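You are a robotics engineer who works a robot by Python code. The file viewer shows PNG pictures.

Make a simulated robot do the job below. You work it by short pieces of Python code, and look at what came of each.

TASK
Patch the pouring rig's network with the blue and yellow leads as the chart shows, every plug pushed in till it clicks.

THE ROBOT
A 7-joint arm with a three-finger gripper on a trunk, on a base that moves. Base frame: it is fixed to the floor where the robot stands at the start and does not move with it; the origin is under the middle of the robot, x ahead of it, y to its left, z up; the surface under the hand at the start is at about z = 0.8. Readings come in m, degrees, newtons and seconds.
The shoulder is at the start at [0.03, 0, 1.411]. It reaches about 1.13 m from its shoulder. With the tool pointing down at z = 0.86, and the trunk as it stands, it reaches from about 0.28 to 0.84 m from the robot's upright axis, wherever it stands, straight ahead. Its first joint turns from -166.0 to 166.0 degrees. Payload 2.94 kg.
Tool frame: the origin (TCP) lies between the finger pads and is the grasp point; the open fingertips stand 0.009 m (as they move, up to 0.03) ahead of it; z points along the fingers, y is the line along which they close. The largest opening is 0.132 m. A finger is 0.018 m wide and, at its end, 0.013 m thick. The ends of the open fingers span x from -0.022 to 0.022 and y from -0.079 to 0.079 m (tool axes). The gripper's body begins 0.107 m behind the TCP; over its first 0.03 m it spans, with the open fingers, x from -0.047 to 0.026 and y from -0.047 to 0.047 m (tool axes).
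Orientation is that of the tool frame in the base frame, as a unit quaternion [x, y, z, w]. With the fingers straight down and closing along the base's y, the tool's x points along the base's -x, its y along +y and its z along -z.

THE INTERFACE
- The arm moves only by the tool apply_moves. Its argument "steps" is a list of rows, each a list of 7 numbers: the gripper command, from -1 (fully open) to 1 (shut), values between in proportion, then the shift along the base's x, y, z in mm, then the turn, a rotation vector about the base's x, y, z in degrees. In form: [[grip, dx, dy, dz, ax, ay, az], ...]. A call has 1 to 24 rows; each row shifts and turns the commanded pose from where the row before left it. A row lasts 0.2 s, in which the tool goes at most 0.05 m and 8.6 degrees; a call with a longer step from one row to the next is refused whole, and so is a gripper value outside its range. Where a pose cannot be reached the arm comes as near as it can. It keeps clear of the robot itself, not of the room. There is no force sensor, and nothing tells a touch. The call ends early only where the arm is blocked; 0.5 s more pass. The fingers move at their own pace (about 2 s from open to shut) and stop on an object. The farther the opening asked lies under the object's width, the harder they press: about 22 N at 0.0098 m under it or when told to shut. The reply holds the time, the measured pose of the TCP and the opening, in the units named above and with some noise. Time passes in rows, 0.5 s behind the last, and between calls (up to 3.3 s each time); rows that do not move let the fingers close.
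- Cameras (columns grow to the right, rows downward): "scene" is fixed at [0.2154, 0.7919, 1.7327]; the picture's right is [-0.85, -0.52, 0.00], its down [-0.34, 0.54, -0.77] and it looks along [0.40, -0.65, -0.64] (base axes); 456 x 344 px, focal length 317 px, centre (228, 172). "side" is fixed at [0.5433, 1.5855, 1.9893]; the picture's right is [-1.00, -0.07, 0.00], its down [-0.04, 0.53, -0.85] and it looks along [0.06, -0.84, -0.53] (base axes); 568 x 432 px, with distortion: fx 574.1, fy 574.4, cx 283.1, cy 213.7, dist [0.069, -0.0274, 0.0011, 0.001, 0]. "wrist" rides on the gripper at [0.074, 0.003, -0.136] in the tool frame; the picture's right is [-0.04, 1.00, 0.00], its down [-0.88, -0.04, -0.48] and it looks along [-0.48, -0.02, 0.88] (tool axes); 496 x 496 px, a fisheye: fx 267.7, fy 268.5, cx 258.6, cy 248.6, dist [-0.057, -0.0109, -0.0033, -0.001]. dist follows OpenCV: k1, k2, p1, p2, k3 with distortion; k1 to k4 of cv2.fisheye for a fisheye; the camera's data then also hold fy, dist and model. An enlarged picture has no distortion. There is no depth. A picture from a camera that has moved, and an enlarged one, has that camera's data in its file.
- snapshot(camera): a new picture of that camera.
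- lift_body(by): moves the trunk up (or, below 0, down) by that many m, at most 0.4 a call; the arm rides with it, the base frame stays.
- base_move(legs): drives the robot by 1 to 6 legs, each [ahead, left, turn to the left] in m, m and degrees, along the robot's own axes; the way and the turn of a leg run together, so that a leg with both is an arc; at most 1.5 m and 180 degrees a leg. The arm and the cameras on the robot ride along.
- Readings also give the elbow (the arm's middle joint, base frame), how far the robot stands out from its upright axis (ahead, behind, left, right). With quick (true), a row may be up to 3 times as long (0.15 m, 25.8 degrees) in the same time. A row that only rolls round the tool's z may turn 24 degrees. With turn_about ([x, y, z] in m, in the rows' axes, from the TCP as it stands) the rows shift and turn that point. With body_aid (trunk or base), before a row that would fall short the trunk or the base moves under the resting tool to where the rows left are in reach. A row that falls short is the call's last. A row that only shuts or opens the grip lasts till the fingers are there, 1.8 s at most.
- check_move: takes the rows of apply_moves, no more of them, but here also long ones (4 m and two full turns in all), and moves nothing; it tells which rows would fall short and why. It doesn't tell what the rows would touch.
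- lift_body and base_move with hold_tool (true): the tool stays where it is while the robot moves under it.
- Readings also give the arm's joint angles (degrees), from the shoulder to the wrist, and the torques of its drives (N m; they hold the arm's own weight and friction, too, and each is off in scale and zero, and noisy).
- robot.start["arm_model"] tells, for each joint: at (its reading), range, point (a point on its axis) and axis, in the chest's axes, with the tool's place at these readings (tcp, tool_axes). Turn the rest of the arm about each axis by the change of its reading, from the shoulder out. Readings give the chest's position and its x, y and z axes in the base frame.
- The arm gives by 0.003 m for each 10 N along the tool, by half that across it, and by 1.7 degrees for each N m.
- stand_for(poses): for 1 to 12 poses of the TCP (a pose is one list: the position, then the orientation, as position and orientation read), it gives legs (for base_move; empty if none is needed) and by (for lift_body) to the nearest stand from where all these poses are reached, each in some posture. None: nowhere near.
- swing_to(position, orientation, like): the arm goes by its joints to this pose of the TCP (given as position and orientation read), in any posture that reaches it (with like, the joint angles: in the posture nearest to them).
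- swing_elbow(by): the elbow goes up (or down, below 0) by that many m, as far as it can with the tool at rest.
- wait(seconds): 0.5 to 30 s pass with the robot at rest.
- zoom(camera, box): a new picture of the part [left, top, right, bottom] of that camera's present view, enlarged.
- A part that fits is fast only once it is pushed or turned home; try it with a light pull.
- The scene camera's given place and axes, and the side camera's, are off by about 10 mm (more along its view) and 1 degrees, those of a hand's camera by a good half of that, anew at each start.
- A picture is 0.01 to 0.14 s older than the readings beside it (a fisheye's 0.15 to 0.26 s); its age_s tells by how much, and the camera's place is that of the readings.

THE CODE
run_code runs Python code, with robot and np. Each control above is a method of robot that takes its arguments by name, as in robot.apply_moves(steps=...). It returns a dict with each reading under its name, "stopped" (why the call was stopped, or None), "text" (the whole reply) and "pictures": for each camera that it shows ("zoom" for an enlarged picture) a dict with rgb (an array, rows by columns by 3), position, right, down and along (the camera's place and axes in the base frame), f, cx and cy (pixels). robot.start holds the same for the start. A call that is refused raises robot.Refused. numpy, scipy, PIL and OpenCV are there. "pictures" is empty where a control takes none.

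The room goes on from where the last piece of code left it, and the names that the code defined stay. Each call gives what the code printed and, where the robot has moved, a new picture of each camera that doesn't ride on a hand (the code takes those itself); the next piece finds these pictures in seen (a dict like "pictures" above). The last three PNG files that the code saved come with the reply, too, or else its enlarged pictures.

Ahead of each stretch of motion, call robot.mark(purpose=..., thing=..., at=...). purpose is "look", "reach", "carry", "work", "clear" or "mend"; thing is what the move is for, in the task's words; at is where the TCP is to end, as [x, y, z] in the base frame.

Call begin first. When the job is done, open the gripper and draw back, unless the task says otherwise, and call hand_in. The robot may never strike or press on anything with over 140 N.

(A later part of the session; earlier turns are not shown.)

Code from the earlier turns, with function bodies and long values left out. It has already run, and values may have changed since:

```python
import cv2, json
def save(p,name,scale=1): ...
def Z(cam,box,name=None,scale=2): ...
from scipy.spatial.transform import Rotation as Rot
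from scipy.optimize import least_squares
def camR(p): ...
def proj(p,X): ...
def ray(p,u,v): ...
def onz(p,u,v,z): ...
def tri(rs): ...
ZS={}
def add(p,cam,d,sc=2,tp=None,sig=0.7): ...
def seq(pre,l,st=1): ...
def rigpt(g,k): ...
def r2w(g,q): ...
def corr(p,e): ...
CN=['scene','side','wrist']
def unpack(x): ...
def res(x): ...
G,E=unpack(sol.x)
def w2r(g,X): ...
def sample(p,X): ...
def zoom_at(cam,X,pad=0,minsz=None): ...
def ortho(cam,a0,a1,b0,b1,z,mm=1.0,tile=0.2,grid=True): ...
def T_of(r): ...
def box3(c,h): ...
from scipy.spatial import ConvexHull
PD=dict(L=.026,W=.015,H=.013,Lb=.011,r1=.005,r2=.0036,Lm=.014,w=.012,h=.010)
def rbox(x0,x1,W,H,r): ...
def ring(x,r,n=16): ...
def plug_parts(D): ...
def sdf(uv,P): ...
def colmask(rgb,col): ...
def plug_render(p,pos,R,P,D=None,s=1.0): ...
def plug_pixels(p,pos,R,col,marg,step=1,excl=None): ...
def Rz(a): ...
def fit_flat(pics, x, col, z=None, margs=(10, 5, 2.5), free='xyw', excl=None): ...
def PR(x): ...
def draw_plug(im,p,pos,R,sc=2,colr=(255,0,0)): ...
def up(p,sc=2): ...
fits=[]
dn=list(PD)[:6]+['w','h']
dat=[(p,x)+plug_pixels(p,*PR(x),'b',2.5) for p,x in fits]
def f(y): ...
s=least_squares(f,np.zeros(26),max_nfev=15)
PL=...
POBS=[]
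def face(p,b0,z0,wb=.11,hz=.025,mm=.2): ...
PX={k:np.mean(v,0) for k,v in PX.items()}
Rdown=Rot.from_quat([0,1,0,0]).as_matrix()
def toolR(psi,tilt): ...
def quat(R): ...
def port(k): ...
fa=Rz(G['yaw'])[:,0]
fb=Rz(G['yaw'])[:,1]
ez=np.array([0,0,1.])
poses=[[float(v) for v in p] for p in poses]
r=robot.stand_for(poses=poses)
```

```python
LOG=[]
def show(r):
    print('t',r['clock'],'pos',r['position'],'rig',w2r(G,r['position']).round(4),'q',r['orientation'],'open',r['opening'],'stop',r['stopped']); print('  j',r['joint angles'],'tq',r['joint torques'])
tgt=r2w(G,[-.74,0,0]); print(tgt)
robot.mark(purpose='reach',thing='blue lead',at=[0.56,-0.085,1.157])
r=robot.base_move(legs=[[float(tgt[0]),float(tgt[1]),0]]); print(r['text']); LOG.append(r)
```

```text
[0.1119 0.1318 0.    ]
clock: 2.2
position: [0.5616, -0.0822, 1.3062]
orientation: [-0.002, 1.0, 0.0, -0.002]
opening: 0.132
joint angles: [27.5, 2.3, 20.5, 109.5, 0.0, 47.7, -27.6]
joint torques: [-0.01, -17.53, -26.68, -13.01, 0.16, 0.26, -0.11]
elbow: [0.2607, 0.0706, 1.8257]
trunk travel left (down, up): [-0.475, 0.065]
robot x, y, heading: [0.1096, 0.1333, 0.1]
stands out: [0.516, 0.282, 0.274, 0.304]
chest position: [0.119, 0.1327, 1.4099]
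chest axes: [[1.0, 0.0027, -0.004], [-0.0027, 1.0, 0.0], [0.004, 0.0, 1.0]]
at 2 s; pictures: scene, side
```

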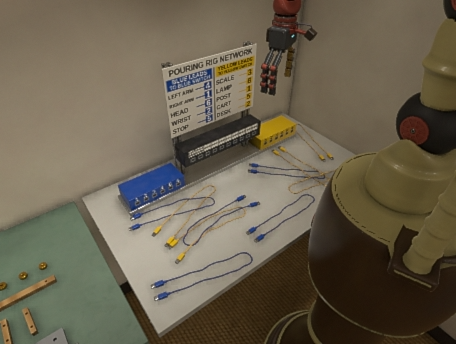

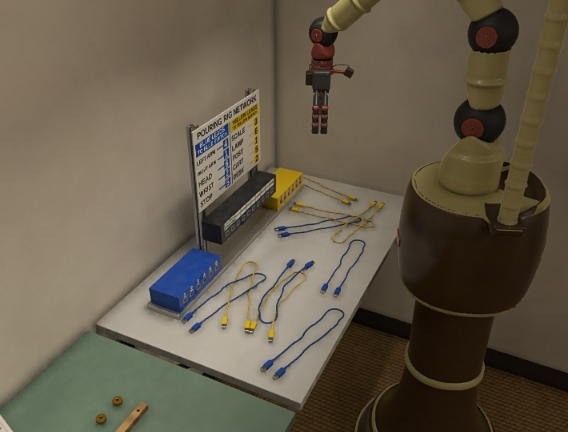

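```python
from scipy.optimize import minimize
PORTS=[f'P{i}' for i in range(1,11)]+[f'B{i}' for i in range(1,7)]+[f'Y{i}' for i in range(1,7)]
def meta(p): return {a:b for a,b in p.items() if a!='rgb'}
def rect(U,V,w,h,s): 
    f=lambda d:1/(1+np.exp(np.clip(d/s,-30,30)))
    return f(np.abs(U)-w/2)*f(np.abs(V)-h/2)
def find_port(p,k,search=5.0):
    """p corrected picture; returns (db,dz) in mm, quality"""
    q=rigpt(G,k); mm=.25; n=int((13.5+search)/mm); g=np.arange(-n,n+1)*mm
    U,V=np.meshgrid(g,g); X=r2w(G,np.stack([q[0]+0*U,q[1]+U/1e3,q[2]+V/1e3],-1))
    c=(X[n,n]-p['position'])@camR(p)
    if c[2]<=0.03: return None
    im,m=sample(p,X)
    if not m[n-50:n+51,n-46:n+47].all(): return None
    im=im.astype(np.float32); gray=im.mean(2)
    t=np.arange(-36,37)*mm; tu,tv=np.meshgrid(np.arange(-40,41)*mm,t[2:-2]); T=(1-rect(tu,tv,13,9,.3)).astype(np.float32)
    sc=cv2.matchTemplate(gray,T,cv2.TM_CCOEFF_NORMED); cy,cx=(np.array(sc.shape)-1)//2; w=int(search/mm)
    sub=sc[cy-w:cy+w+1,cx-w:cx+w+1]; iy,ix=np.unravel_index(sub.argmax(),sub.shape); d0=np.array([ix-w,iy-w])*mm
    sel=(np.abs(U-d0[0])<13)&(V-d0[1]>-11.5)&(V-d0[1]<10.3)&m; u,v,I=U[sel],V[sel],im[sel]
    def f(d):
        o=rect(u-d[0],v-d[1],21,18.5,.25); i=rect(u-d[0],v-d[1],13,9,.25); A=np.c_[1-o,o-i,i]
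        C=np.linalg.lstsq(A,I,rcond=None)[0]; f.C=C; return (A@C-I).ravel()
    s=least_squares(f,d0+1e-3,max_nfev=15); con=(f.C[1]-f.C[2]).mean()
    return s.x,sub.max(),np.sqrt(np.mean(s.fun**2))/max(con,1)
WP={}   # wrist pose records
AOBS=[] # (meta, cam, poseid, key, uv, sigma_px)
def obs_ports(cam,groups,pid=None,search=5,e=None,verbose=True,store=True):
    out=[]
    for grp in groups:
        X=np.vstack([port(k)+fb*i*.02+ez*j*.018 for k in grp for i in(-1,1) for j in(-1,1)])
        try: pz=zoom_at(cam,X,pad=2,minsz=70)
        except Exception as ex: continue
        p=corr(pz,E[cam] if e is None else e)
        for k in grp:
            r=find_port(p,k,search)
            if r is None: continue
            d,c,q=r; ok=c>.8 and q<.22
            if verbose: print(f'{cam} {k} {d[0]:.2f} {d[1]:.2f} c{c:.2f} q{q:.2f}','' if ok else 'REJ',end=' | ')
            if ok:
                uv=proj(p,port(k)+fb*d[0]/1e3+ez*d[1]/1e3)[0]; ppm=p['f']/np.linalg.norm(port(k)-p['position'])/1e3
                out.append((meta(pz),cam,pid,k,uv,float(np.hypot(.2,.06*ppm))))
    if verbose: print()
    if store: AOBS.extend(out)
    return out
GR=[['P1','P2','P3','P4','P5'],['P6','P7','P8','P9','P10'],[f'B{i}' for i in range(1,7)],[f'Y{i}' for i in range(1,7)]]
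obs_ports('scene',GR);obs_ports('side',GR);obs_ports('wrist',GR,pid='s1',search=7)
for kk in ['w_yel','w_pan']:
    p=corr(ZS[kk],E['wrist'])
    for k in (GR[3] if kk=='w_yel' else GR[0]+GR[1]+['B6','B5']):
        r=find_port(p,k,3)
        if r and r[1]>.8 and r[2]<.22:
            d=r[0]; AOBS.append((meta(ZS[kk]),'wrist','s0',k,proj(p,port(k)+fb*d[0]/1e3+ez*d[1]/1e3)[0],.25)); print(k,d.round(2),end=' ')
for m,cam,k,uv in POBS: AOBS.append((m,cam,'s0' if cam=='wrist' else None,'pl'+k,uv,.5))
def obs_plugs(ks,pid,cam='wrist'):
    for k in ks:
        x0_=PX[k]; c=x0_[:3]+Rz(x0_[3])@[-.012,0,0]
        pz=zoom_at(cam,box3(c,.035),minsz=60); p=corr(pz,E[cam]); x,e=fit_flat([p],x0_,PL[k][0],margs=(6,2.5))
        print(k,((x-x0_)[:2]*1e3).round(1),round(e,2),end=' | ')
        if e<.2:
            ppm=p['f']/np.linalg.norm(c-p['position'])/1e3
            AOBS.append((meta(pz),cam,pid,'pl'+k,proj(p,x[:3]+Rz(x[3])@[-.013,0,0])[0],float(np.hypot(.4,.12*ppm))))
print(); obs_plugs(['4a','4b','6a','6b','7a','7b','8a','8b','9a','9b','10a','10b','5a','5b','3b'],'s1')
save(robot.snapshot(camera='wrist')['pictures']['wrist'],'a.png',2)
```

```text
scene P1 -0.44 -0.51 c0.99 q0.06  | scene P2 -0.52 -0.56 c0.99 q0.06  | scene P3 -0.56 -0.61 c0.99 q0.07  | scene P4 -0.67 -0.66 c0.99 q0.07  | scene P5 -0.77 -0.70 c0.99 q0.07  | scene P6 -0.65 -0.72 c0.99 q0.08  | scene P7 -0.74 -0.78 c0.98 q0.08  | scene P8 -0.84 -0.77 c0.99 q0.07  | scene P9 -0.86 -0.84 c0.99 q0.08  | scene P10 -0.99 -0.87 c0.98 q0.08  | scene B1 -0.39 0.00 c0.99 q0.07  | scene B2 -0.33 -0.06 c0.99 q0.07  | scene B3 -0.29 -0.07 c0.99 q0.08  | scene B4 -0.28 -0.17 c0.99 q0.09  | scene B5 -0.24 -0.19 c0.98 q0.09  | scene B6 -0.22 -0.26 c0.99 q0.08  | scene Y1 -0.64 -0.27 c0.98 q0.14  | scene Y2 -0.64 -0.36 c0.98 q0.13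  | scene Y3 -0.69 -0.44 c0.99 q0.12  | scene Y4 -0.72 -0.44 c0.99 q0.12  | scene Y5 -0.76 -0.46 c0.99 q0.12  | scene Y6 -0.88 -0.56 c0.99 q0.13  | 
side P1 -0.31 -0.13 c0.97 q0.11  | side P2 -0.31 -0.16 c0.97 q0.11  | side P3 -0.25 -0.17 c0.96 q0.13  | side P4 -0.29 -0.20 c0.96 q0.14  | side P5 -0.28 -0.25 c0.96 q0.14  | side P6 -0.53 -0.38 c0.96 q0.13  | side P7 -0.53 -0.48 c0.95 q0.16  | side P8 -0.55 -0.44 c0.97 q0.13  | side P9 -0.48 -0.52 c0.97 q0.11  | side P10 -0.44 -0.58 c0.96 q0.12  | side B1 -0.25 0.13 c0.97 q0.14  | side B2 -0.14 0.17 c0.96 q0.17  | side B3 -0.08 0.10 c0.97 q0.13  | side B4 -0.04 0.02 c0.96 q0.12  | side B5 0.09 0.02 c0.97 q0.12  | side B6 0.15 0.07 c0.98 q0.14  | side Y1 -0.69 -0.32 c0.97 q0.15  | side Y2 -0.56 -0.35 c0.97 q0.18  | side Y3 -0.51 -0.48 c0.98 q0.15  | side Y4 -0.36 -0.49 c0.98 q0.14  | side Y5 -0.40 -0.49 c0.97 q0.17  | side Y6 -0.30 -0.65 c0.97 q0.21  | 
wrist P1 1.43 -3.34 c0.98 q0.11  | wrist P2 1.14 -3.22 c0.99 q0.08  | wrist P3 0.95 -3.03 c0.99 q0.09  | wrist P4 0.65 -2.84 c0.98 q0.08  | wrist P5 0.35 -2.65 c0.98 q0.09  | wrist P6 -0.05 -2.41 c0.98 q0.08  | wrist P7 -0.36 -2.22 c0.98 q0.08  | wrist P8 -0.70 -1.95 c0.97 q0.12  | wrist P9 -0.85 -1.75 c0.97 q0.13  | wrist P10 -1.19 -1.60 c0.98 q0.08  | wrist B1 -9.06 -9.20 c0.13 q3.94 REJ | wrist B2 1.79 -5.49 c0.56 q0.74 REJ | wrist B3 2.95 -5.25 c0.99 q0.10  | wrist B4 2.78 -5.12 c0.96 q0.14  | wrist B5 2.58 -4.99 c0.99 q0.11  | wrist B6 2.39 -4.76 c0.99 q0.10  | wrist Y1 -2.13 -2.26 c0.98 q0.15  | wrist Y2 -2.46 -2.14 c0.99 q0.14  | wrist Y3 -2.73 -2.05 c0.97 q0.17  | wrist Y4 -3.04 -1.75 c0.99 q0.12  | wrist Y5 -3.33 -1.52 c0.99 q0.12  | wrist Y6 -3.71 -1.44 c0.99 q0.14  | 
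Y1 [ 0.36 -0.11] Y2 [ 0.39 -0.16] Y3 [ 0.38 -0.3 ] Y4 [ 0.32 -0.12] Y6 [ 0.21 -0.18] P1 [-0.11  0.08] P2 [-0.01  0.1 ] P3 [0.05 0.13] P4 [0.09 0.15] P5 [0.16 0.15] P6 [0.24 0.16] P7 [0.23 0.18] P8 [0.2  0.26] P9 [0.24 0.31] P10 [0.26 0.31] B6 [ 0.34 -0.1 ] B5 [ 0.14 -0.11] 
4a [-2.   0.2] 0.14 | 4b [-2.1  0.1] 0.14 | 6a [-2.9  0.1] 0.12 | 6b [-2.9  0.1] 0.13 | 7a [-1.9 -0.3] 0.12 | 7b [-1.8 -0.3] 0.1 | 8a [-1.8 -1.4] 0.13 | 8b [-2.  -1.8] 0.12 | 9a [-3.7 -3.5] 0.11 | 9b [-4.1 -3.6] 0.15 | 10a [-3.  -3.1] 0.11 | 10b [-3.2 -3.7] 0.13 | 5a [-3.1 -0.1] 0.18 | 5b [-3.  -0.4] 0.19 | 3b [-2.5  0.5] 0.12 |
at 2 s; pictures: a.png
```

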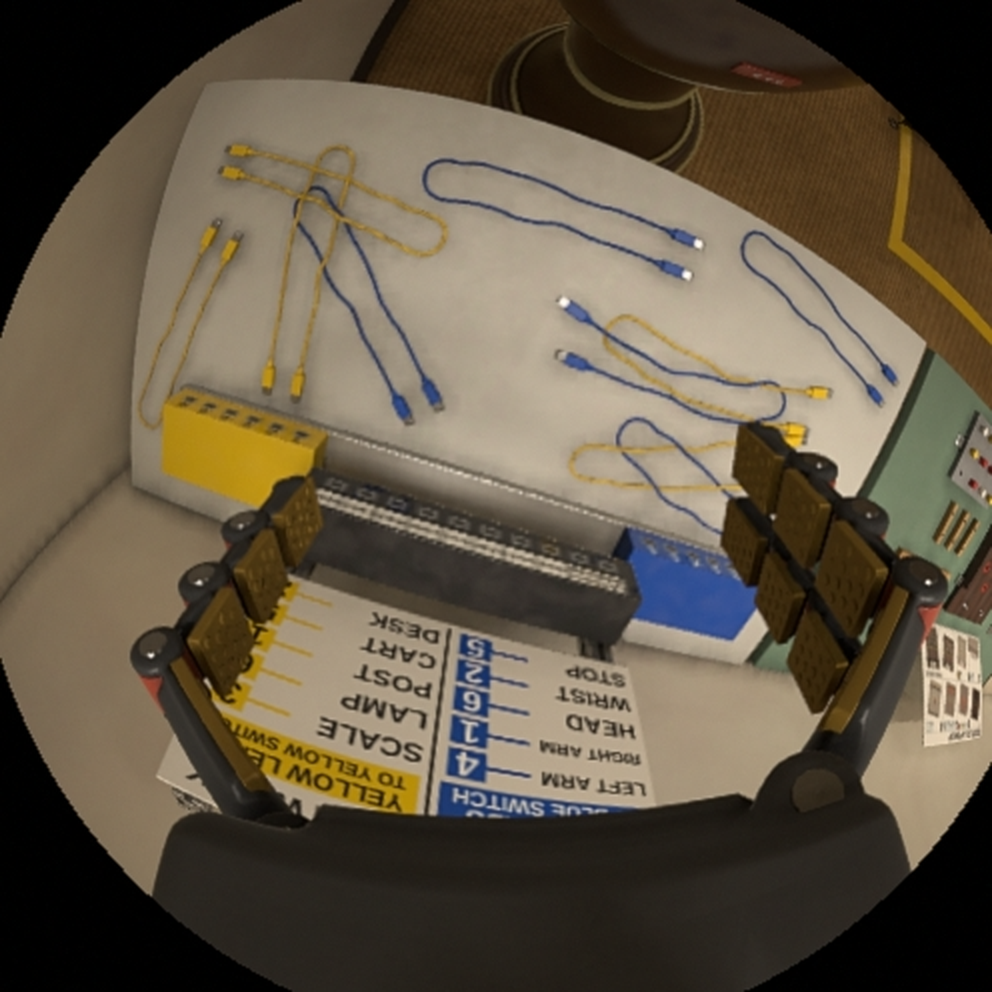

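```python
import time
PLK=[k for k in PL if k not in('2b','3a')]
BA=dict(rig=np.array([G['ox'],G['oy'],G['yaw'],G['Pz'],G['Bz'],.3305,.036,0.,.805,0,0]),E=np.array([E[c] for c in CN]),pl={'pl'+k:(PX[k][:3]+Rz(PX[k][3])@[-.013,0,0])[:2] for k in PLK},pose={})
def mkG(v):
    g=dict(G); g.update(ox=v[0],oy=v[1],yaw=v[2],Pz=v[3],Bz=v[4],Yz=v[4],Bb=v[5],Yb=-v[5],Pp=v[6],Bp=v[6],Yp=v[6],Ba=v[7],Ya=v[7]); return g
POSE_SIG=np.array([.0005]*3+[.002]*3)
def bundle(verbose=True,poses=None):
    global G,E,ZPL
    ob=[o for o in AOBS if o[2] is None or poses is None or o[2] in poses]
    pids=sorted({o[2] for o in ob if o[2]}); pk=sorted({o[3] for o in ob if o[3].startswith('pl')})
    groups={}
    for o in ob: groups.setdefault((o[1],o[2]),[]).append(o)
    pre=[]
    for (cam,pid),os in groups.items():
        m=os[0][0]; n=np.array([[(o[4][0]-o[0]['cx'])/o[0]['f'],(o[4][1]-o[0]['cy'])/o[0]['f']] for o in os]); sg=np.array([o[5]/o[0]['f'] for o in os])
        pre.append((cam,pid,np.array(m['position']),camR(m),[o[3] for o in os],n,sg))
    x0=np.r_[BA['rig'][:9],BA['E'].ravel(),np.concatenate([BA['pl'][k] for k in pk]),np.concatenate([BA['pose'].get(p,np.zeros(6)) for p in pids])]
    o1=27;o2=o1+2*len(pk)
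    def f(x):
        g=mkG(x); pts={k:r2w(g,rigpt(g,k)) for k in PORTS}; pts.update({k:np.r_[x[o1+2*i:o1+2*i+2],x[8]] for i,k in enumerate(pk)}); r=[]
        for cam,pid,pos,R,ks,n,sg in pre:
            e=x[9+6*CN.index(cam):15+6*CN.index(cam)].copy()
            if pid: e=e+x[o2+6*pids.index(pid):o2+6*pids.index(pid)+6]
            c=(np.array([pts[k] for k in ks])-pos-R@e[:3])@(R@Rot.from_rotvec(e[3:]).as_matrix())
            r.append(((c[:,:2]/c[:,2:]-n)/sg[:,None]).ravel())
        r.append(x[9:27]/(np.array([[1],[1],[.55]])*np.array([.007,.007,.012,.012,.012,.012])).ravel())
        r.append((x[o2:].reshape(-1,6)/np.array([POSE_SIG*(3 if p=='s0' else 1) for p in pids])).ravel())
        return np.concatenate(r)
    s=least_squares(f,x0,x_scale=.001,max_nfev=8); x=s.x
    BA['rig'][:9]=x[:9]; BA['E']=x[9:27].reshape(3,6); BA['pl'].update({k:x[o1+2*i:o1+2*i+2] for i,k in enumerate(pk)}); BA['pose'].update({p:x[o2+6*i:o2+6*i+6] for i,p in enumerate(pids)})
    G=mkG(x); E={c:BA['E'][i] for i,c in enumerate(CN)}; ZPL=x[8]
    global fa,fb
    fa=Rz(G['yaw'])[:,0]; fb=Rz(G['yaw'])[:,1]
    if verbose:
        sd=np.sqrt(np.diag(np.linalg.inv(s.jac.T@s.jac)))
        print('rig',x[:9].round(5),'\n sd',sd[:9].round(5),'\nEw',(E['wrist']*1e3).round(2),'sd',(sd[21:27]*1e3).round(2),'rms',np.sqrt(np.mean(s.fun**2)).round(2),'max',np.abs(s.fun).max().round(1))
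        for p in pids[-4:]: print(' ',p,(BA['pose'][p]*1e3).round(2))
t=time.time(); bundle(); print(time.time()-t)
robot.mark(purpose='reach',thing='blue lead',at=[0.56,-0.082,1.166])
r=robot.lift_body(by=-0.14); show(r); LOG.append(r)
def chk(r,pos,R):
    p0,R0=T_of(r); d=(pos-p0)*1e3; w=np.degrees(Rot.from_matrix(R@R0.T).as_rotvec())
    return robot.check_move(steps=[[0.5,*map(float,d),*map(float,w)]])['text']
print(chk(r,port('B1')-fa*.02+ez*.022,toolR(G['yaw'],6)))
print(chk(r,port('Y6')-fa*.02+ez*.022,toolR(G['yaw'],6)))
```

```text
rig [ 0.7984 -0.1351 -0.373   0.9399  0.8502  0.3298  0.036  -0.      0.8068] 
 sd [0.0043 0.0039 0.0033 0.005  0.0053 0.0017 0.0002 0.0001 0.0054] 
Ew [ 0.07 -1.35  1.83 -2.7   4.53 -5.04] sd [3.61 3.36 4.65 1.9  2.34 3.25] rms 0.4 max 1.3
  s0 [ 0.85 -0.32 -1.52  1.01 -0.97 -2.58]
  s1 [-0.09  0.01  0.18 -0.36  0.52 -0.18]
0.5130088329315186
t 4.5 pos [0.5615, -0.0838, 1.1677] rig [-0.2393 -0.0386  1.1677] q [-0.001, 1.0, 0.001, -0.001] open 0.132 stop None
  j [27.5, 2.2, 20.9, 109.2, 0.1, 47.7, -27.6] tq [-1.0, -17.29, -26.33, -14.12, 0.03, 0.31, -0.01]
every row is in reach
every row is in reach
at 4 s; pictures: scene, side
```

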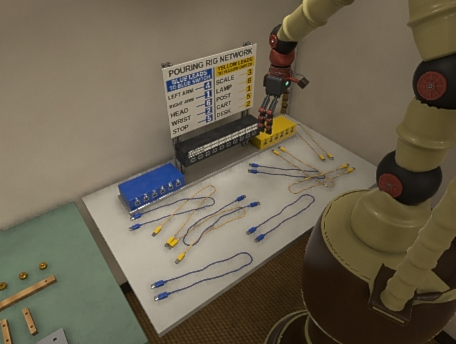

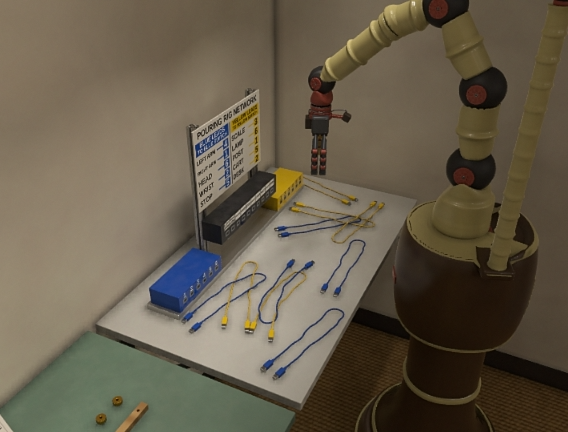

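```python
obs_ports('wrist',GR,pid='s2',search=7); obs_plugs(['4a','4b','6a','6b','7a','7b','8a','8b','9a','9b','10a','10b','5a','5b','3b'],'s2'); print(); bundle()
for k in PLK:
    PX[k][:2]=BA['pl']['pl'+k]+(Rz(PX[k][3])@[.013,0,0])[:2]; PX[k][2]=ZPL
CUR=dict(r=r,pos=np.array(r['position'],float),yaw=0.,tilt=0.,roll=0.,g=-1.)
TILT=5.
def gcmd(o): return float(np.clip(1-2*o/.132,-1,1))
def stateR(yaw,tilt,roll=0.): return Rz(yaw)@Rot.from_euler('x',np.radians(roll)).as_matrix()@Rot.from_euler('y',-np.radians(tilt)).as_matrix()@Rdown
def plan(wps,win=.3,tail=0):
    """wps: dicts pos,yaw,tilt,g,v (m/s)"""
    S=[np.r_[CUR['pos'],CUR['yaw'],CUR['tilt'],CUR['roll']]]; gs=[CUR['g']]; dt=.01
    for w in wps:
        a=S[-1]; b=np.r_[w.get('pos',a[:3]),w.get('yaw',a[3]),w.get('tilt',a[4]),w.get('roll',a[5])]; g=w.get('g',gs[-1])
        ang=np.degrees(Rot.from_matrix(stateR(*b[3:])@stateR(*a[3:]).T).magnitude()); ang=max(ang,abs(np.degrees(b[3]-a[3])))
        T=max(np.linalg.norm(b[:3]-a[:3])/w.get('v',.22),ang/40.,w.get('T',0),dt); n=int(np.ceil(T/dt))
        for i in range(1,n+1): S.append(a+(b-a)*i/n); gs.append(g)
    S=np.array(S); k=max(1,int(win/dt)); Sp=np.vstack([np.repeat(S[:1],k,0),S,np.repeat(S[-1:],k,0)])
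    F=np.stack([np.convolve(Sp[:,j],np.ones(k)/k,'valid') for j in range(6)],1); gs=[gs[1]]*(k//2+1)+gs[1:]+[gs[-1]]*(k+2)
    n=int(np.ceil((len(F)-1)*dt/.2-.15)); n=max(n,1); ts=np.linspace(0,len(F)-1,n+1)
    Q=np.stack([np.interp(ts,np.arange(len(F)),F[:,j]) for j in range(6)],1); rows=[]
    for i in range(n):
        w=np.degrees(Rot.from_matrix(stateR(*Q[i+1,3:])@stateR(*Q[i,3:]).T).as_rotvec())
        rows.append([float(gs[int((ts[i]+ts[i+1])/2)]),*map(float,(Q[i+1,:3]-Q[i,:3])*1e3),*map(float,w)])
    rows[-1][0]=float(gs[-1]); rows+=[[rows[-1][0],0,0,0,0,0,0]]*tail
    return rows,Q
def go(wps,win=.3,tail=0,check=True,quiet=False):
    rows,Q=plan(wps,win,tail)
    for i in range(0,len(rows),24):
        part=rows[i:i+24]
        if check and np.abs(np.array(part)[:,1:4].sum(0)).max()+np.abs(np.array(part)[:,4:].sum(0)).max()>30:
            t=robot.check_move(steps=part)['text']
            if 'every row is in reach' not in t: raise RuntimeError(t)
        r=robot.apply_moves(steps=part); LOG.append(r); CUR['r']=r
        e=Q[min(i+24,len(Q)-1)]; CUR.update(pos=e[:3].copy(),yaw=e[3],tilt=e[4],roll=e[5],g=part[-1][0])
        if r['stopped']: show(r); raise RuntimeError('stopped: '+r['text'])
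    p,R=T_of(r); dp=Rz(G['yaw']).T@(p-CUR['pos'])*1e3; dw=Rz(G['yaw']).T@np.degrees(Rot.from_matrix(R@stateR(CUR['yaw'],CUR['tilt'],CUR['roll']).T).as_rotvec())
    if not quiet: print(f"[{len(rows)} rows] t={r['clock']} rig={w2r(G,p).round(4)} meas-cmd(a,b,z)={dp.round(1)} rot={dw.round(2)} open={r['opening']} j={r['joint angles']} tq={r['joint torques']}")
    return r
def mark(purpose,thing,at): robot.mark(purpose=purpose,thing=thing,at=[round(float(v),4) for v in at])
ZT=.028; CT=.0243; HT=.0033
def grasp_tcp(x,ct=None,ht=None,tilt=None):
    R=stateR(x[3],TILT if tilt is None else tilt); tip=x[:3]+Rz(x[3])@[-(ct or CT),0,0]; tip[2]=x[2]-PD['H']/2+(HT if ht is None else ht)
    return tip-R[:,2]*ZT
x=PX['7a']; g=grasp_tcp(x); print(g,np.degrees(x[3]))
mark('reach','blue lead',g)
r=go([dict(pos=g+[0,0,.13]-fa*.02,yaw=x[3],tilt=TILT,g=gcmd(.032)),dict(pos=g+[0,0,.045],v=.12)],tail=2)
save(robot.snapshot(camera='wrist')['pictures']['wrist'],'a.png',2)
p,R=T_of(r); bx=box3(p+[0,0,0.0],.04); bx=np.vstack([bx+[0,0,.11],bx-[0,0,.07]])
ZS['g_sc']=zoom_at('scene',bx); ZS['g_si']=zoom_at('side',bx); save(ZS['g_sc'],'b.png',2); save(ZS['g_si'],'c.png',2)
```

```text
wrist P1 0.77 -2.06 c0.98 q0.10  | wrist P2 0.69 -2.07 c0.98 q0.09  | wrist P3 0.69 -2.09 c0.98 q0.08  | wrist P4 0.59 -2.10 c0.98 q0.08  | wrist P5 0.50 -2.12 c0.98 q0.08  | wrist P6 0.57 -2.12 c0.98 q0.08  | wrist P7 0.47 -2.14 c0.98 q0.08  | wrist P8 0.39 -2.07 c0.98 q0.09  | wrist P9 0.35 -2.11 c0.98 q0.08  | wrist P10 -3.75 5.23 c0.39 q2.38 REJ | wrist B1 0.88 4.82 c0.32 q1.93 REJ | wrist B2 0.95 -1.90 c0.96 q0.29 REJ | wrist B3 1.02 -1.96 c0.99 q0.11  | wrist B4 0.94 -1.96 c0.97 q0.16  | wrist B5 0.92 -2.09 c0.96 q0.15  | wrist B6 0.81 -2.11 c0.99 q0.09  | wrist Y1 0.07 -2.28 c0.97 q0.15  | wrist Y2 0.06 -2.34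 c0.98 q0.14  | wrist Y3 -0.05 -2.39 c0.98 q0.14  | wrist Y4 -0.07 -2.34 c0.99 q0.11  | wrist Y5 -0.10 -2.32 c0.99 q0.11  | wrist Y6 -0.21 -2.44 c0.98 q0.14  | 
4a [-2.4  4.6] 0.15 | 4b [-2.2  4.2] 0.13 | 6a [-2.9  3.9] 0.1 | 6b [-3.1  3.6] 0.14 | 7a [-2.3  5.3] 0.11 | 7b [-2.3  5.6] 0.08 | 8a [-1.7  5.8] 0.12 | 8b [-1.8  5.8] 0.12 | 9a [-0.8  3.7] 0.13 | 9b [-0.8  3.4] 0.13 | 10a [-0.9  4.4] 0.11 | 10b [-0.9  4.2] 0.12 | 5a [-4.   4.9] 0.2 | 5b [-4.   4.5] 0.19 | 3b [-3.5  4.6] 0.13 | 
rig [ 0.8004 -0.1367 -0.3726  0.9364  0.8461  0.3318  0.0362 -0.      0.8024] 
 sd [0.0041 0.0037 0.0033 0.0046 0.0047 0.0012 0.0001 0.0001 0.0048] 
Ew [-1.64 -0.97  2.11 -2.27  4.76 -5.41] sd [3.47 3.36 4.65 1.43 2.02 3.08] rms 0.41 max 1.3
  s0 [ 0.3  -1.25 -1.57  0.74 -1.02 -2.58]
  s1 [ 0.18 -0.35  0.42 -0.57  0.57 -0.13]
  s2 [-0.24  0.47 -0.23  0.28 -0.02 -0.08]
[ 0.6717 -0.1982  0.8273] 21.54878411007763
[13 rows] t=8.0 rig=[-0.0978 -0.1037  0.8743] meas-cmd(a,b,z)=[-0.3  0.4  2. ] rot=[0.13 0.19 0.05] open=0.0315 j=[33.9, 40.0, 29.0, 81.8, 9.3, 26.5, -63.7] tq=[-0.44, -29.2, -29.75, -9.77, 0.15, 0.18, -0.01]
at 8 s; pictures: scene, side, a.png, b.png, c.png
```

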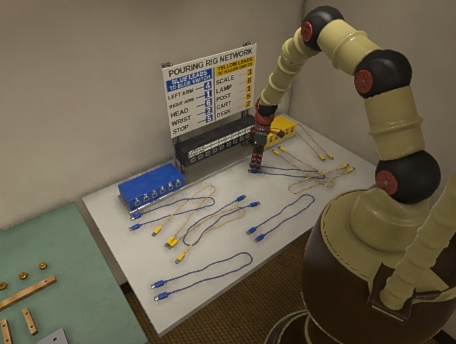

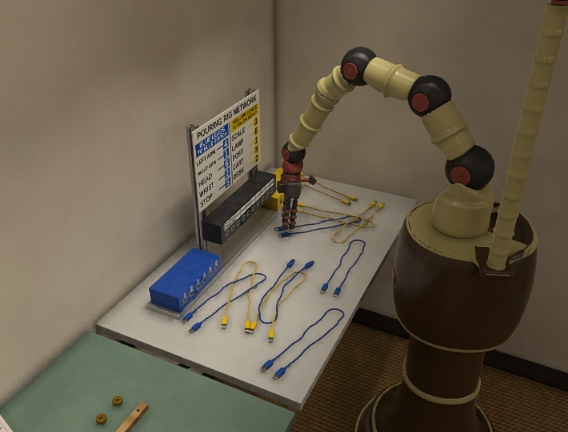

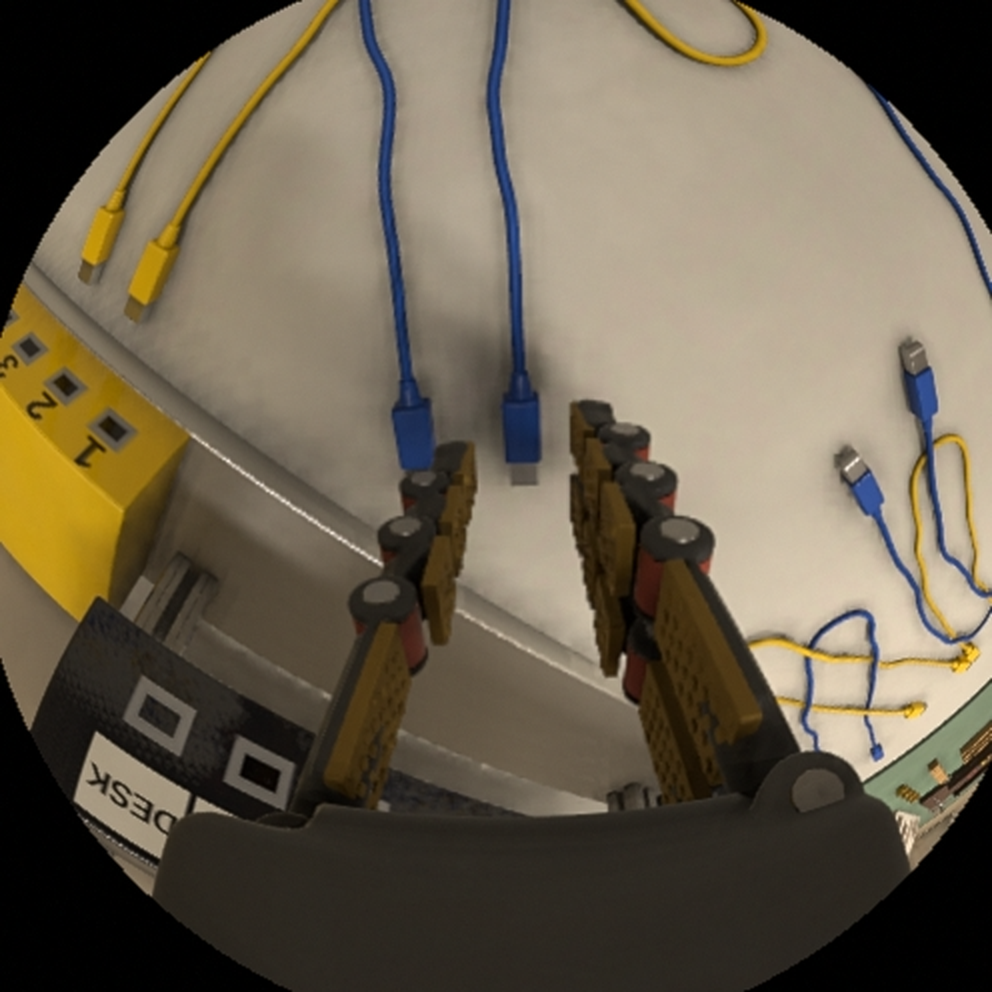

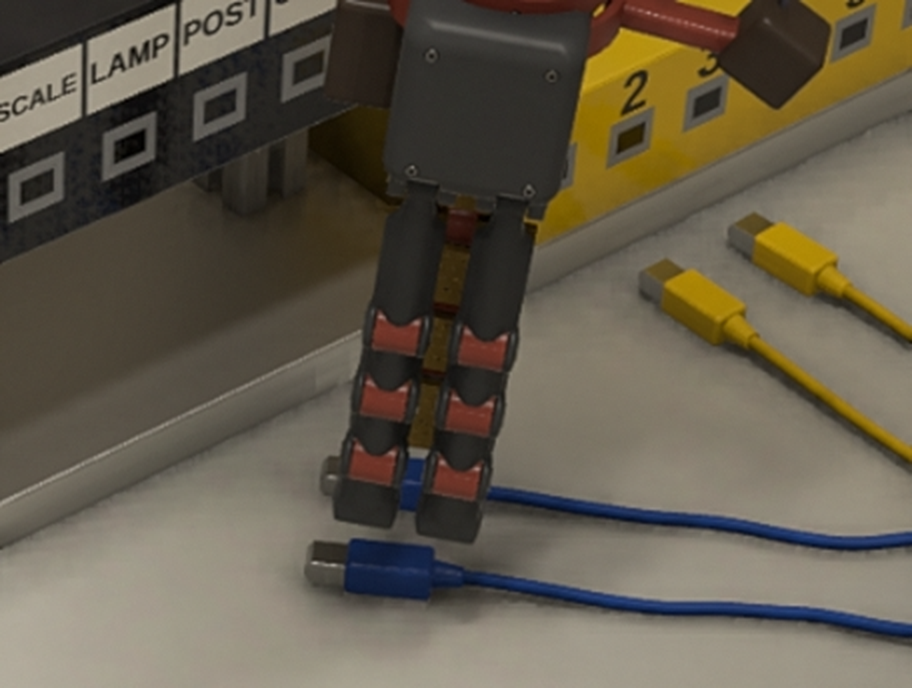

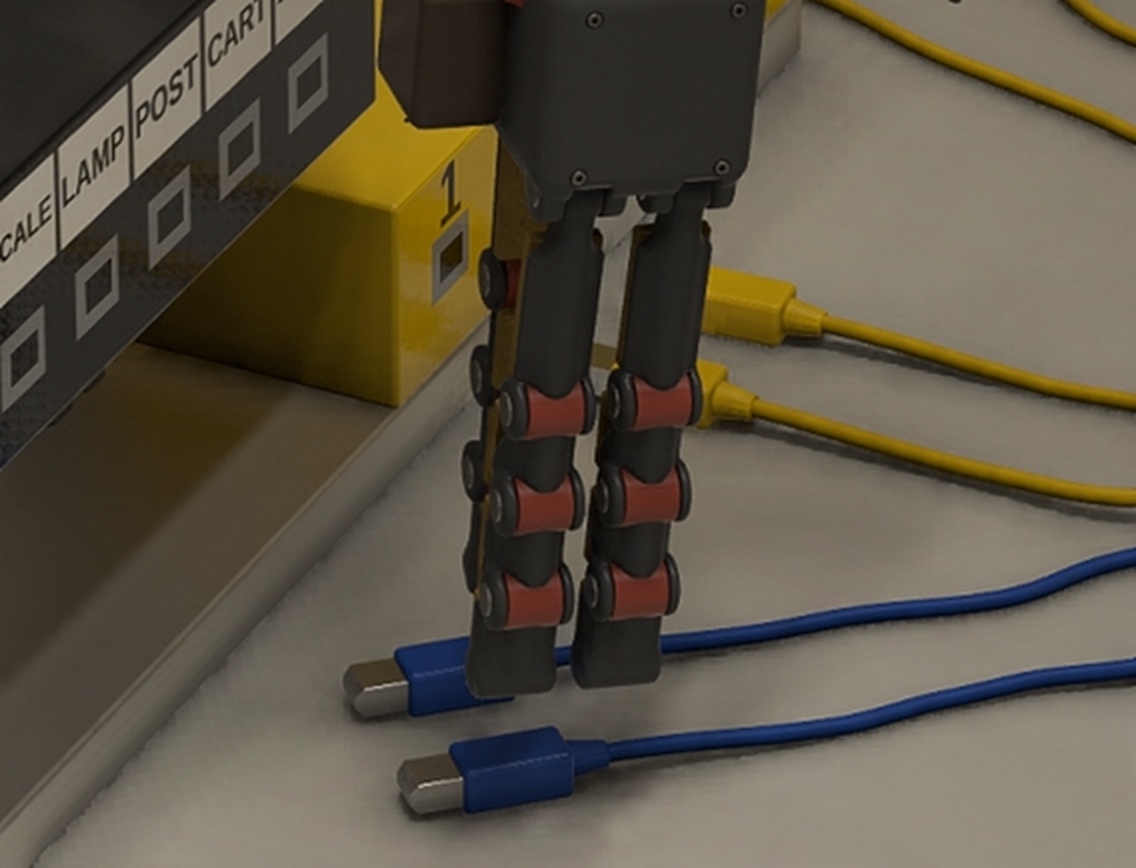

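```python
obs_ports('wrist',[['Y1','Y2'],['Y3'],['P10'],['P9']],pid='s3',search=7); obs_plugs(['4a','4b','7a','8a','8b'],'s3'); print(); bundle()
for k in PLK:
    PX[k][:2]=BA['pl']['pl'+k]+(Rz(PX[k][3])@[.013,0,0])[:2]; PX[k][2]=ZPL
p,R=T_of(CUR['r'])
sc=corr(ZS['g_sc'],E['scene']); si=corr(ZS['g_si'],E['side'])
for nm,a,b in [('front tip mid',(364,524),(515,695)),('rear tip mid',(445,539),(619,686)),('screw lo front',(411,171),(579,177)),('screw lo rear',(529,191),(722,167)),('screw up front',(431,56),(595,19)),('screw up rear',(552,76),(739,9))]:
    X,e=tri([ray(sc,a[0]/2,a[1]/2),ray(si,b[0]/2,b[1]/2)]); print(nm,(R.T@(X-p)*1e3).round(1),np.round(e,4),X)
ZS['g_w']=Z('wrist',[170,170,350,350]); w=corr(ZS['g_w'],E['wrist']+BA['pose']['s3'])
def draw_fingers(im,cam,p,R,o,zt,sc=2):
    for x0,x1,s in[(-.022,-.004,1),(.004,.022,1),(-.009,.009,-1)]:
        P=np.array([[x0,s*o/2,zt],[x1,s*o/2,zt],[x1,s*(o/2+.013),zt],[x0,s*(o/2+.013),zt]]); uv=proj(cam,p+P@R.T)
        cv2.polylines(im,[np.round((uv*sc-.5)*16).astype(np.int32)],True,(0,255,0),1,cv2.LINE_AA,4)
    return im
for c,n in zip([sc,si,w],'abc'): save(draw_plug(draw_fingers(up(c),c,p,R,.0315,.03),c,*PR(PX['7a'])),n+'.png')
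```

```text
wrist Y1 -1.87 -0.47 c0.97 q0.12  | wrist Y2 -2.49 -0.53 c0.96 q0.13  | wrist Y3 -3.09 -0.60 c0.99 q0.10  | wrist P10 -0.77 1.06 c0.95 q0.14  | wrist P9 -0.21 1.13 c0.96 q0.12  | 
4a [-2.1  3.1] 0.17 | 4b [-2.6  3. ] 0.17 | 7a [-1.7  1.1] 0.12 | 8a [-2.1 -0.8] 0.23 | 8b [-2.3 -1. ] 0.22 | 
rig [ 0.7985 -0.1404 -0.3745  0.9364  0.8466  0.3302  0.036  -0.      0.8031] 
 sd [0.0018 0.0018 0.0029 0.0038 0.0038 0.0005 0.0001 0.0001 0.0038] 
Ew [-4.94 -2.03  3.98 -2.24  3.34 -3.99] sd [1.92 2.36 3.52 1.24 1.83 2.71] rms 0.42 max 1.4
  s0 [ 1.05 -1.22 -1.37  0.74 -0.47 -2.34]
  s1 [ 0.09 -0.52  0.51 -0.52  1.1   0.11]
  s2 [-0.32  0.56 -0.72  0.26  0.49  0.15]
  s3 [ 0.03  0.06  0.39 -0.03 -1.23 -0.38]
front tip mid [-14.9  23.2  33.4] [0.0001 0.0001] [ 0.6795 -0.1694  0.8424]
rear tip mid [10.6 23.7 33.1] [0.0002 0.0002] [ 0.6556 -0.1784  0.8405]
screw lo front [ -19.9   44.8 -117.1] [0.0001 0.0001] [ 0.6643 -0.1529  0.9929]
screw lo rear [  14.3   44.3 -116.9] [0.0001 0.0001] [ 0.6329 -0.1658  0.9897]
screw up front [ -20.    45.4 -157.4] [0.0001 0.0001] [ 0.6611 -0.1537  1.033 ]
screw up rear [  14.2   44.5 -157.1] [0. 0.] [ 0.6297 -0.1671  1.0298]
at 8 s; pictures: a.png, b.png, c.png
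```

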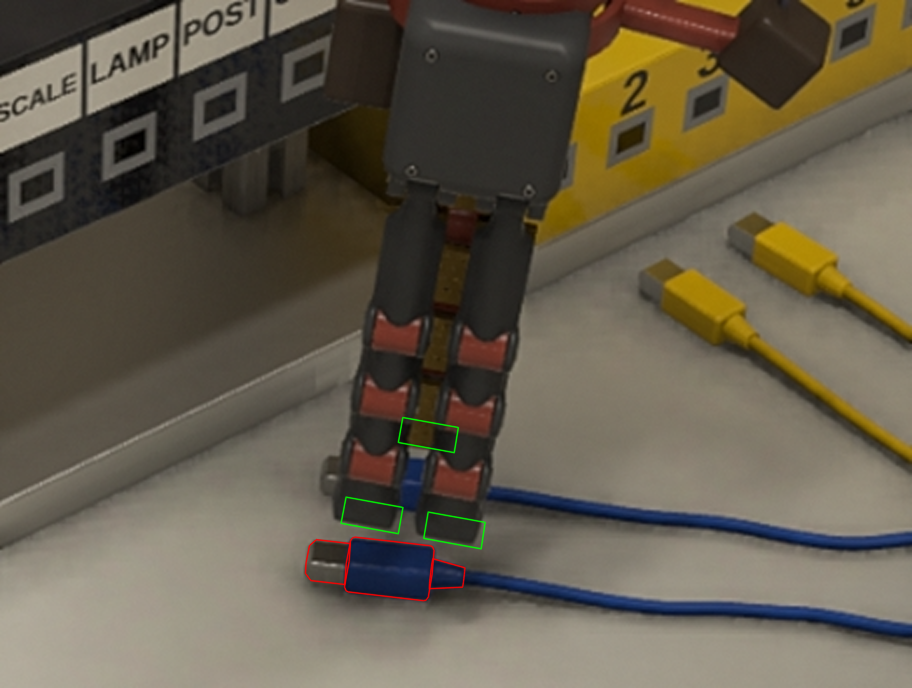

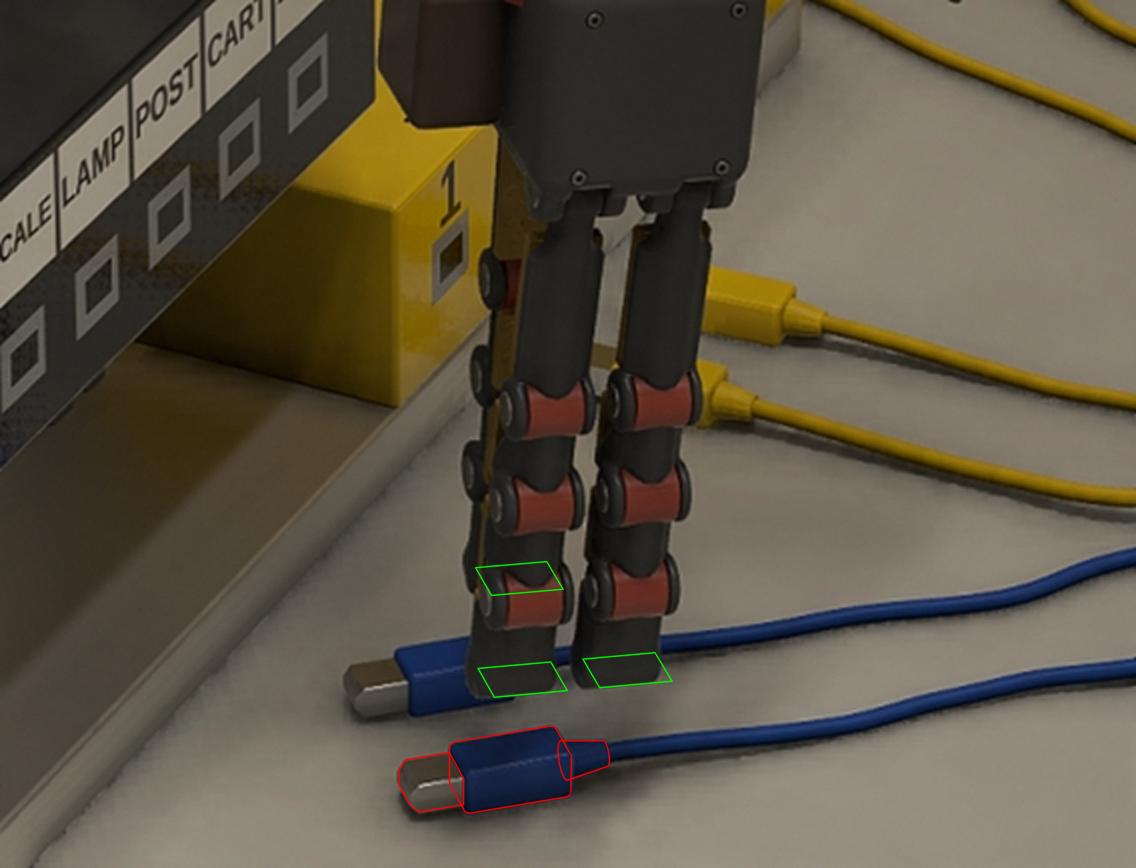

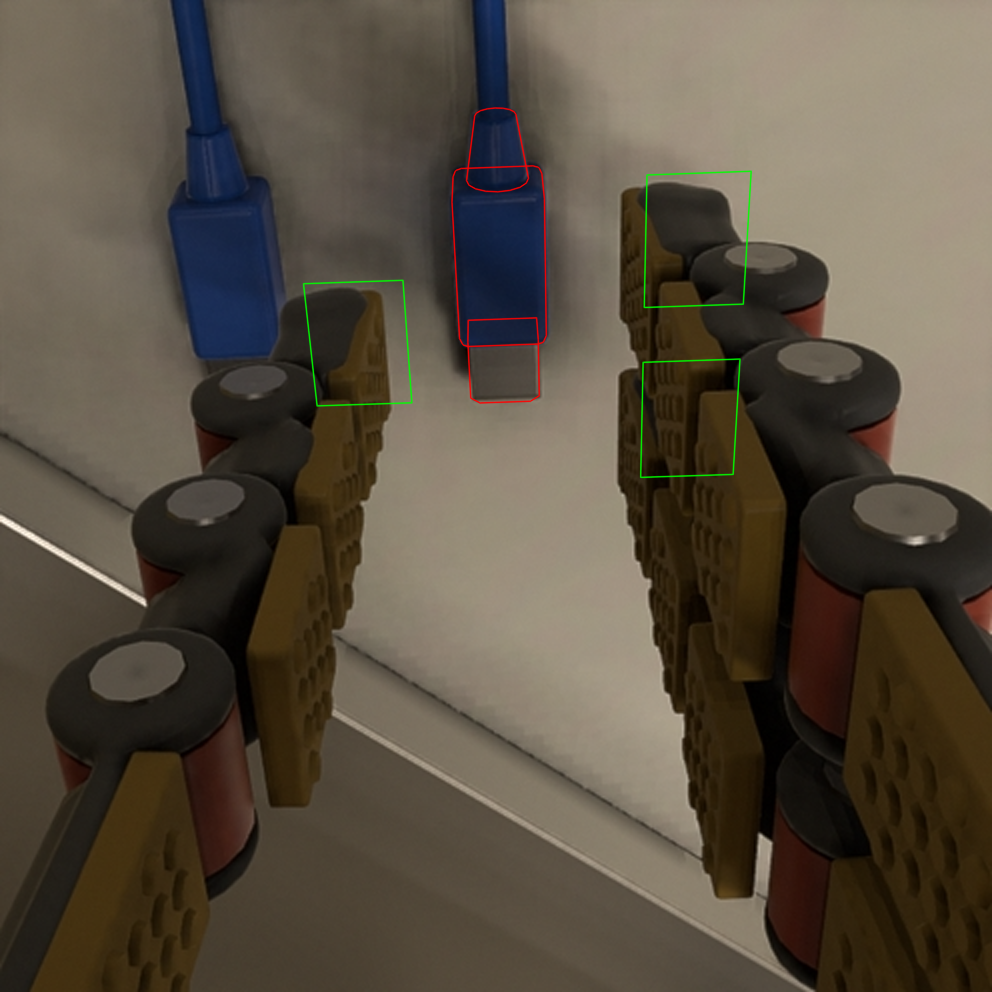

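```python
WM={o[2]:o[0] for o in AOBS if o[1]=='wrist'}
ms=[]
for pid,rr in zip(['s0','s1','s2','s3'],[robot.start,LOG[0],LOG[1],LOG[2]]):
    p,R=T_of(rr); m=WM[pid]; ms.append((R.T@(np.array(m['position'])-p),R.T@camR(m))); print(pid,ms[-1][0]*1e3,Rot.from_matrix(ms[-1][1]).as_rotvec())
MP=np.mean([m[0] for m in ms],0); MR=Rot.from_matrix([m[1] for m in ms]).mean().as_matrix()
def tool_from_cam(m,e=np.zeros(6)):
    m=corr(m,e); R=camR(m)@MR.T; return np.array(m['position'])-R@MP,R
def toolcam(m,e=None):
    q=dict(m); q['position']=MP; q['right'],q['down'],q['along']=MR.T; return corr(q,E['wrist'] if e is None else e)
# hand landmarks
TL0=np.array([.0171,.0465,-.120,-.160, .0245,.024,.025,.026,.008,-.015,-.038, .0297,.026,.0295,.01575])
TLs=np.array([.002,.001,.01,.01, .0015,.004,.004,.004,.01,.01,.01, .0004,.002,.0008,.0004])
def tl(t,k):
    return {'slf':[-t[0],t[1],t[2]],'slr':[t[0],t[1],t[2]],'suf':[-t[0],t[1],t[3]],'sur':[t[0],t[1],t[3]],
     'f1':[t[4],t[5],t[8]],'f2':[t[4],t[6],t[9]],'f3':[t[4],t[7],t[10]],'t1':[t[4]-.013,-t[5],t[8]],'t2':[t[4]-.013,-t[6],t[9]],'t3':[t[4]-.013,-t[7],t[10]],
     'ff1':[-t[4],t[5],t[8]],'ff2':[-t[4],t[6],t[9]],'ff3':[-t[4],t[7],t[10]],
     'pf':[.0217,t[14],t[11]-.0003],'pt':[.0087,-t[14],t[11]-.0003],'tf':[-.013,t[12],t[13]],'tr':[.013,t[12],t[13]]}[k]
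TOBS=[]
for k,uv in dict(tf=(364,524),tr=(445,539),slf=(411,171),slr=(529,191),suf=(431,56),sur=(552,76)).items(): TOBS.append((meta(ZS['g_sc']),'scene','s3',k,np.array(uv)/2,.6 if k[0]=='s' else 1.2))
for k,uv in dict(tf=(515,695),tr=(619,686),slf=(579,177),slr=(722,167),suf=(595,19),sur=(739,9),ff1=(486,605),ff2=(498,507),ff3=(507,410)).items(): TOBS.append((meta(ZS['g_si']),'side','s3',k,np.array(uv)/2,.6 if k[0]=='s' else 1.2))
for k,uv in dict(f1=(761,257),f2=(820,359),f3=(906,511),t1=(252,381),t2=(206,500),t3=(137,670),pf=(622,189),pt=(383,293)).items(): TOBS.append((meta(ZS['g_w']),'wrist','s3',k,np.array(uv)/2,.8 if k[0]!='p' else 1.3))
BA['tl']=TL0.copy()
def bundle(verbose=True,poses=None):
    global G,E,ZPL,fa,fb
    ob=[o for o in AOBS if o[2] is None or poses is None or o[2] in poses or o[2]=='s3']
    pids=sorted({o[2] for o in ob if o[2]},key=lambda s:int(s[1:])); pk=sorted({o[3] for o in ob if o[3].startswith('pl')})
    groups={}
    for o in ob: groups.setdefault((o[1],o[2]),[]).append(o)
    pre=[]
    for (cam,pid),os in groups.items():
        m=os[0][0]; n=np.array([[(o[4][0]-o[0]['cx'])/o[0]['f'],(o[4][1]-o[0]['cy'])/o[0]['f']] for o in os]); sg=np.array([o[5]/o[0]['f'] for o in os])
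        pre.append((cam,pid,np.array(m['position']),camR(m),[o[3] for o in os],n,sg))
    x0=np.r_[BA['rig'][:9],BA['E'].ravel(),BA['tl'],np.concatenate([BA['pl'][k] for k in pk]),np.concatenate([BA['pose'].get(p,np.zeros(6)) for p in pids])]
    o1=42;o2=o1+2*len(pk)
    def f(x):
        g=mkG(x); pts=dict(zip(PORTS,r2w(g,np.array([rigpt(g,k) for k in PORTS])))); pts.update({k:np.r_[x[o1+2*i:o1+2*i+2],x[8]] for i,k in enumerate(pk)}); r=[]
        Ex={c:x[9+6*i:15+6*i] for i,c in enumerate(CN)}
        for cam,pid,pos,R,ks,n,sg in pre:
            e=Ex[cam]
            if pid: e=e+x[o2+6*pids.index(pid):o2+6*pids.index(pid)+6]
            c=(np.array([pts[k] for k in ks])-pos-R@e[:3])@(R@Rot.from_rotvec(e[3:]).as_matrix())
            r.append(((c[:,:2]/c[:,2:]-n)/sg[:,None]).ravel())
        i3=o2+6*pids.index('s3'); tp,tR=tool_from_cam(WM['s3'],x[i3:i3+6])
        for cam in CN:
            os=[o for o in TOBS if o[1]==cam]; P=np.array([tl(x[27:42],o[3]) for o in os])
            uv=proj(toolcam(os[0][0],Ex[cam]),P) if cam=='wrist' else proj(corr(os[0][0],Ex[cam]),tp+P@tR.T)
            r.append(((uv-np.array([o[4] for o in os]))/np.array([o[5] for o in os])[:,None]).ravel())
        r.append((x[27:42]-TL0)/TLs)
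        r.append(x[9:27]/(np.array([[1],[1],[.55]])*np.array([.007,.007,.012,.012,.012,.012])).ravel())
        r.append((x[o2:].reshape(-1,6)/np.array([POSE_SIG*(3 if p=='s0' else 1) for p in pids])).ravel())
        return np.concatenate(r)
    s=least_squares(f,x0,x_scale=.001,max_nfev=8,loss='soft_l1',f_scale=2); x=s.x
    BA['rig'][:9]=x[:9]; BA['E']=x[9:27].reshape(3,6); BA['tl']=x[27:42]; BA['pl'].update({k:x[o1+2*i:o1+2*i+2] for i,k in enumerate(pk)}); BA['pose'].update({p:x[o2+6*i:o2+6*i+6] for i,p in enumerate(pids)})
    G=mkG(x); E={c:BA['E'][i] for i,c in enumerate(CN)}; ZPL=x[8]
    fa=Rz(G['yaw'])[:,0]; fb=Rz(G['yaw'])[:,1]
    for k in PLK:
        if k not in MOVED: PX[k][:2]=BA['pl']['pl'+k]+(Rz(PX[k][3])@[.013,0,0])[:2]; PX[k][2]=ZPL
    if verbose:
        sd=np.sqrt(np.diag(np.linalg.inv(s.jac.T@s.jac)))
        print('rig',x[:9].round(5),'\n sd',sd[:9].round(5),'\nEw',(E['wrist']*1e3).round(2),'sd',(sd[21:27]*1e3).round(2),'rms',np.sqrt(np.mean(s.fun**2)).round(2),'max',np.abs(s.fun).max().round(1)); print('tl',(x[27:42]*1e3).round(1))
        for p in pids[-5:]: print(' ',p,(BA['pose'][p]*1e3).round(2))
MOVED=set()
bundle()
p,R=tool_from_cam(WM['s3'],BA['pose']['s3'])
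sc=corr(ZS['g_sc'],E['scene']); si=corr(ZS['g_si'],E['side']); w=corr(ZS['g_w'],E['wrist']+BA['pose']['s3'])
for c,n in zip([sc,si,w],'abc'): save(draw_plug(draw_fingers(up(c),c,p,R,.0315,.0297),c,*PR(PX['7a'])),n+'.png')
print(p-CUR['pos'])
```

```text
s0 [  71.1959    2.1424 -136.1   ] [-0.3837 -0.3981  1.581 ]
s1 [  72.4404    3.1887 -138.0113] [-0.3838 -0.4011  1.5784]
s2 [  73.0622    5.3183 -136.1439] [-0.3821 -0.4012  1.5755]
s3 [  74.0235    2.9052 -135.2752] [-0.3809 -0.4     1.5765]
rig [ 0.7971 -0.1402 -0.3752  0.9359  0.846   0.3303  0.036   0.0001  0.8023] 
 sd [0.0011 0.0008 0.0026 0.0017 0.0018 0.0009 0.0001 0.0001 0.0019] 
Ew [-3.05 -6.89  2.56 -2.85  2.74 -3.9 ] sd [0.25 0.73 1.27 1.25 1.7  2.29] rms 1.5 max 13.6
tl [  16.9   47.2 -117.6 -157.7   20.8   29.    30.1   31.7    5.8  -18.6  -42.7   29.7   27.4   31.3   15.7]
  s0 [ 0.01  0.94 -0.19 -0.47 -0.98 -2.09]
  s1 [-0.94  1.85  1.69 -1.66  0.53  0.31]
  s2 [-1.55  3.25  0.6  -0.66  0.06  0.41]
  s3 [-0.97  3.48  1.64  0.14 -1.99 -0.4 ]
[ 0.0028 -0.0005  0.0012]
at 8 s; pictures: a.png, b.png, c.png
```

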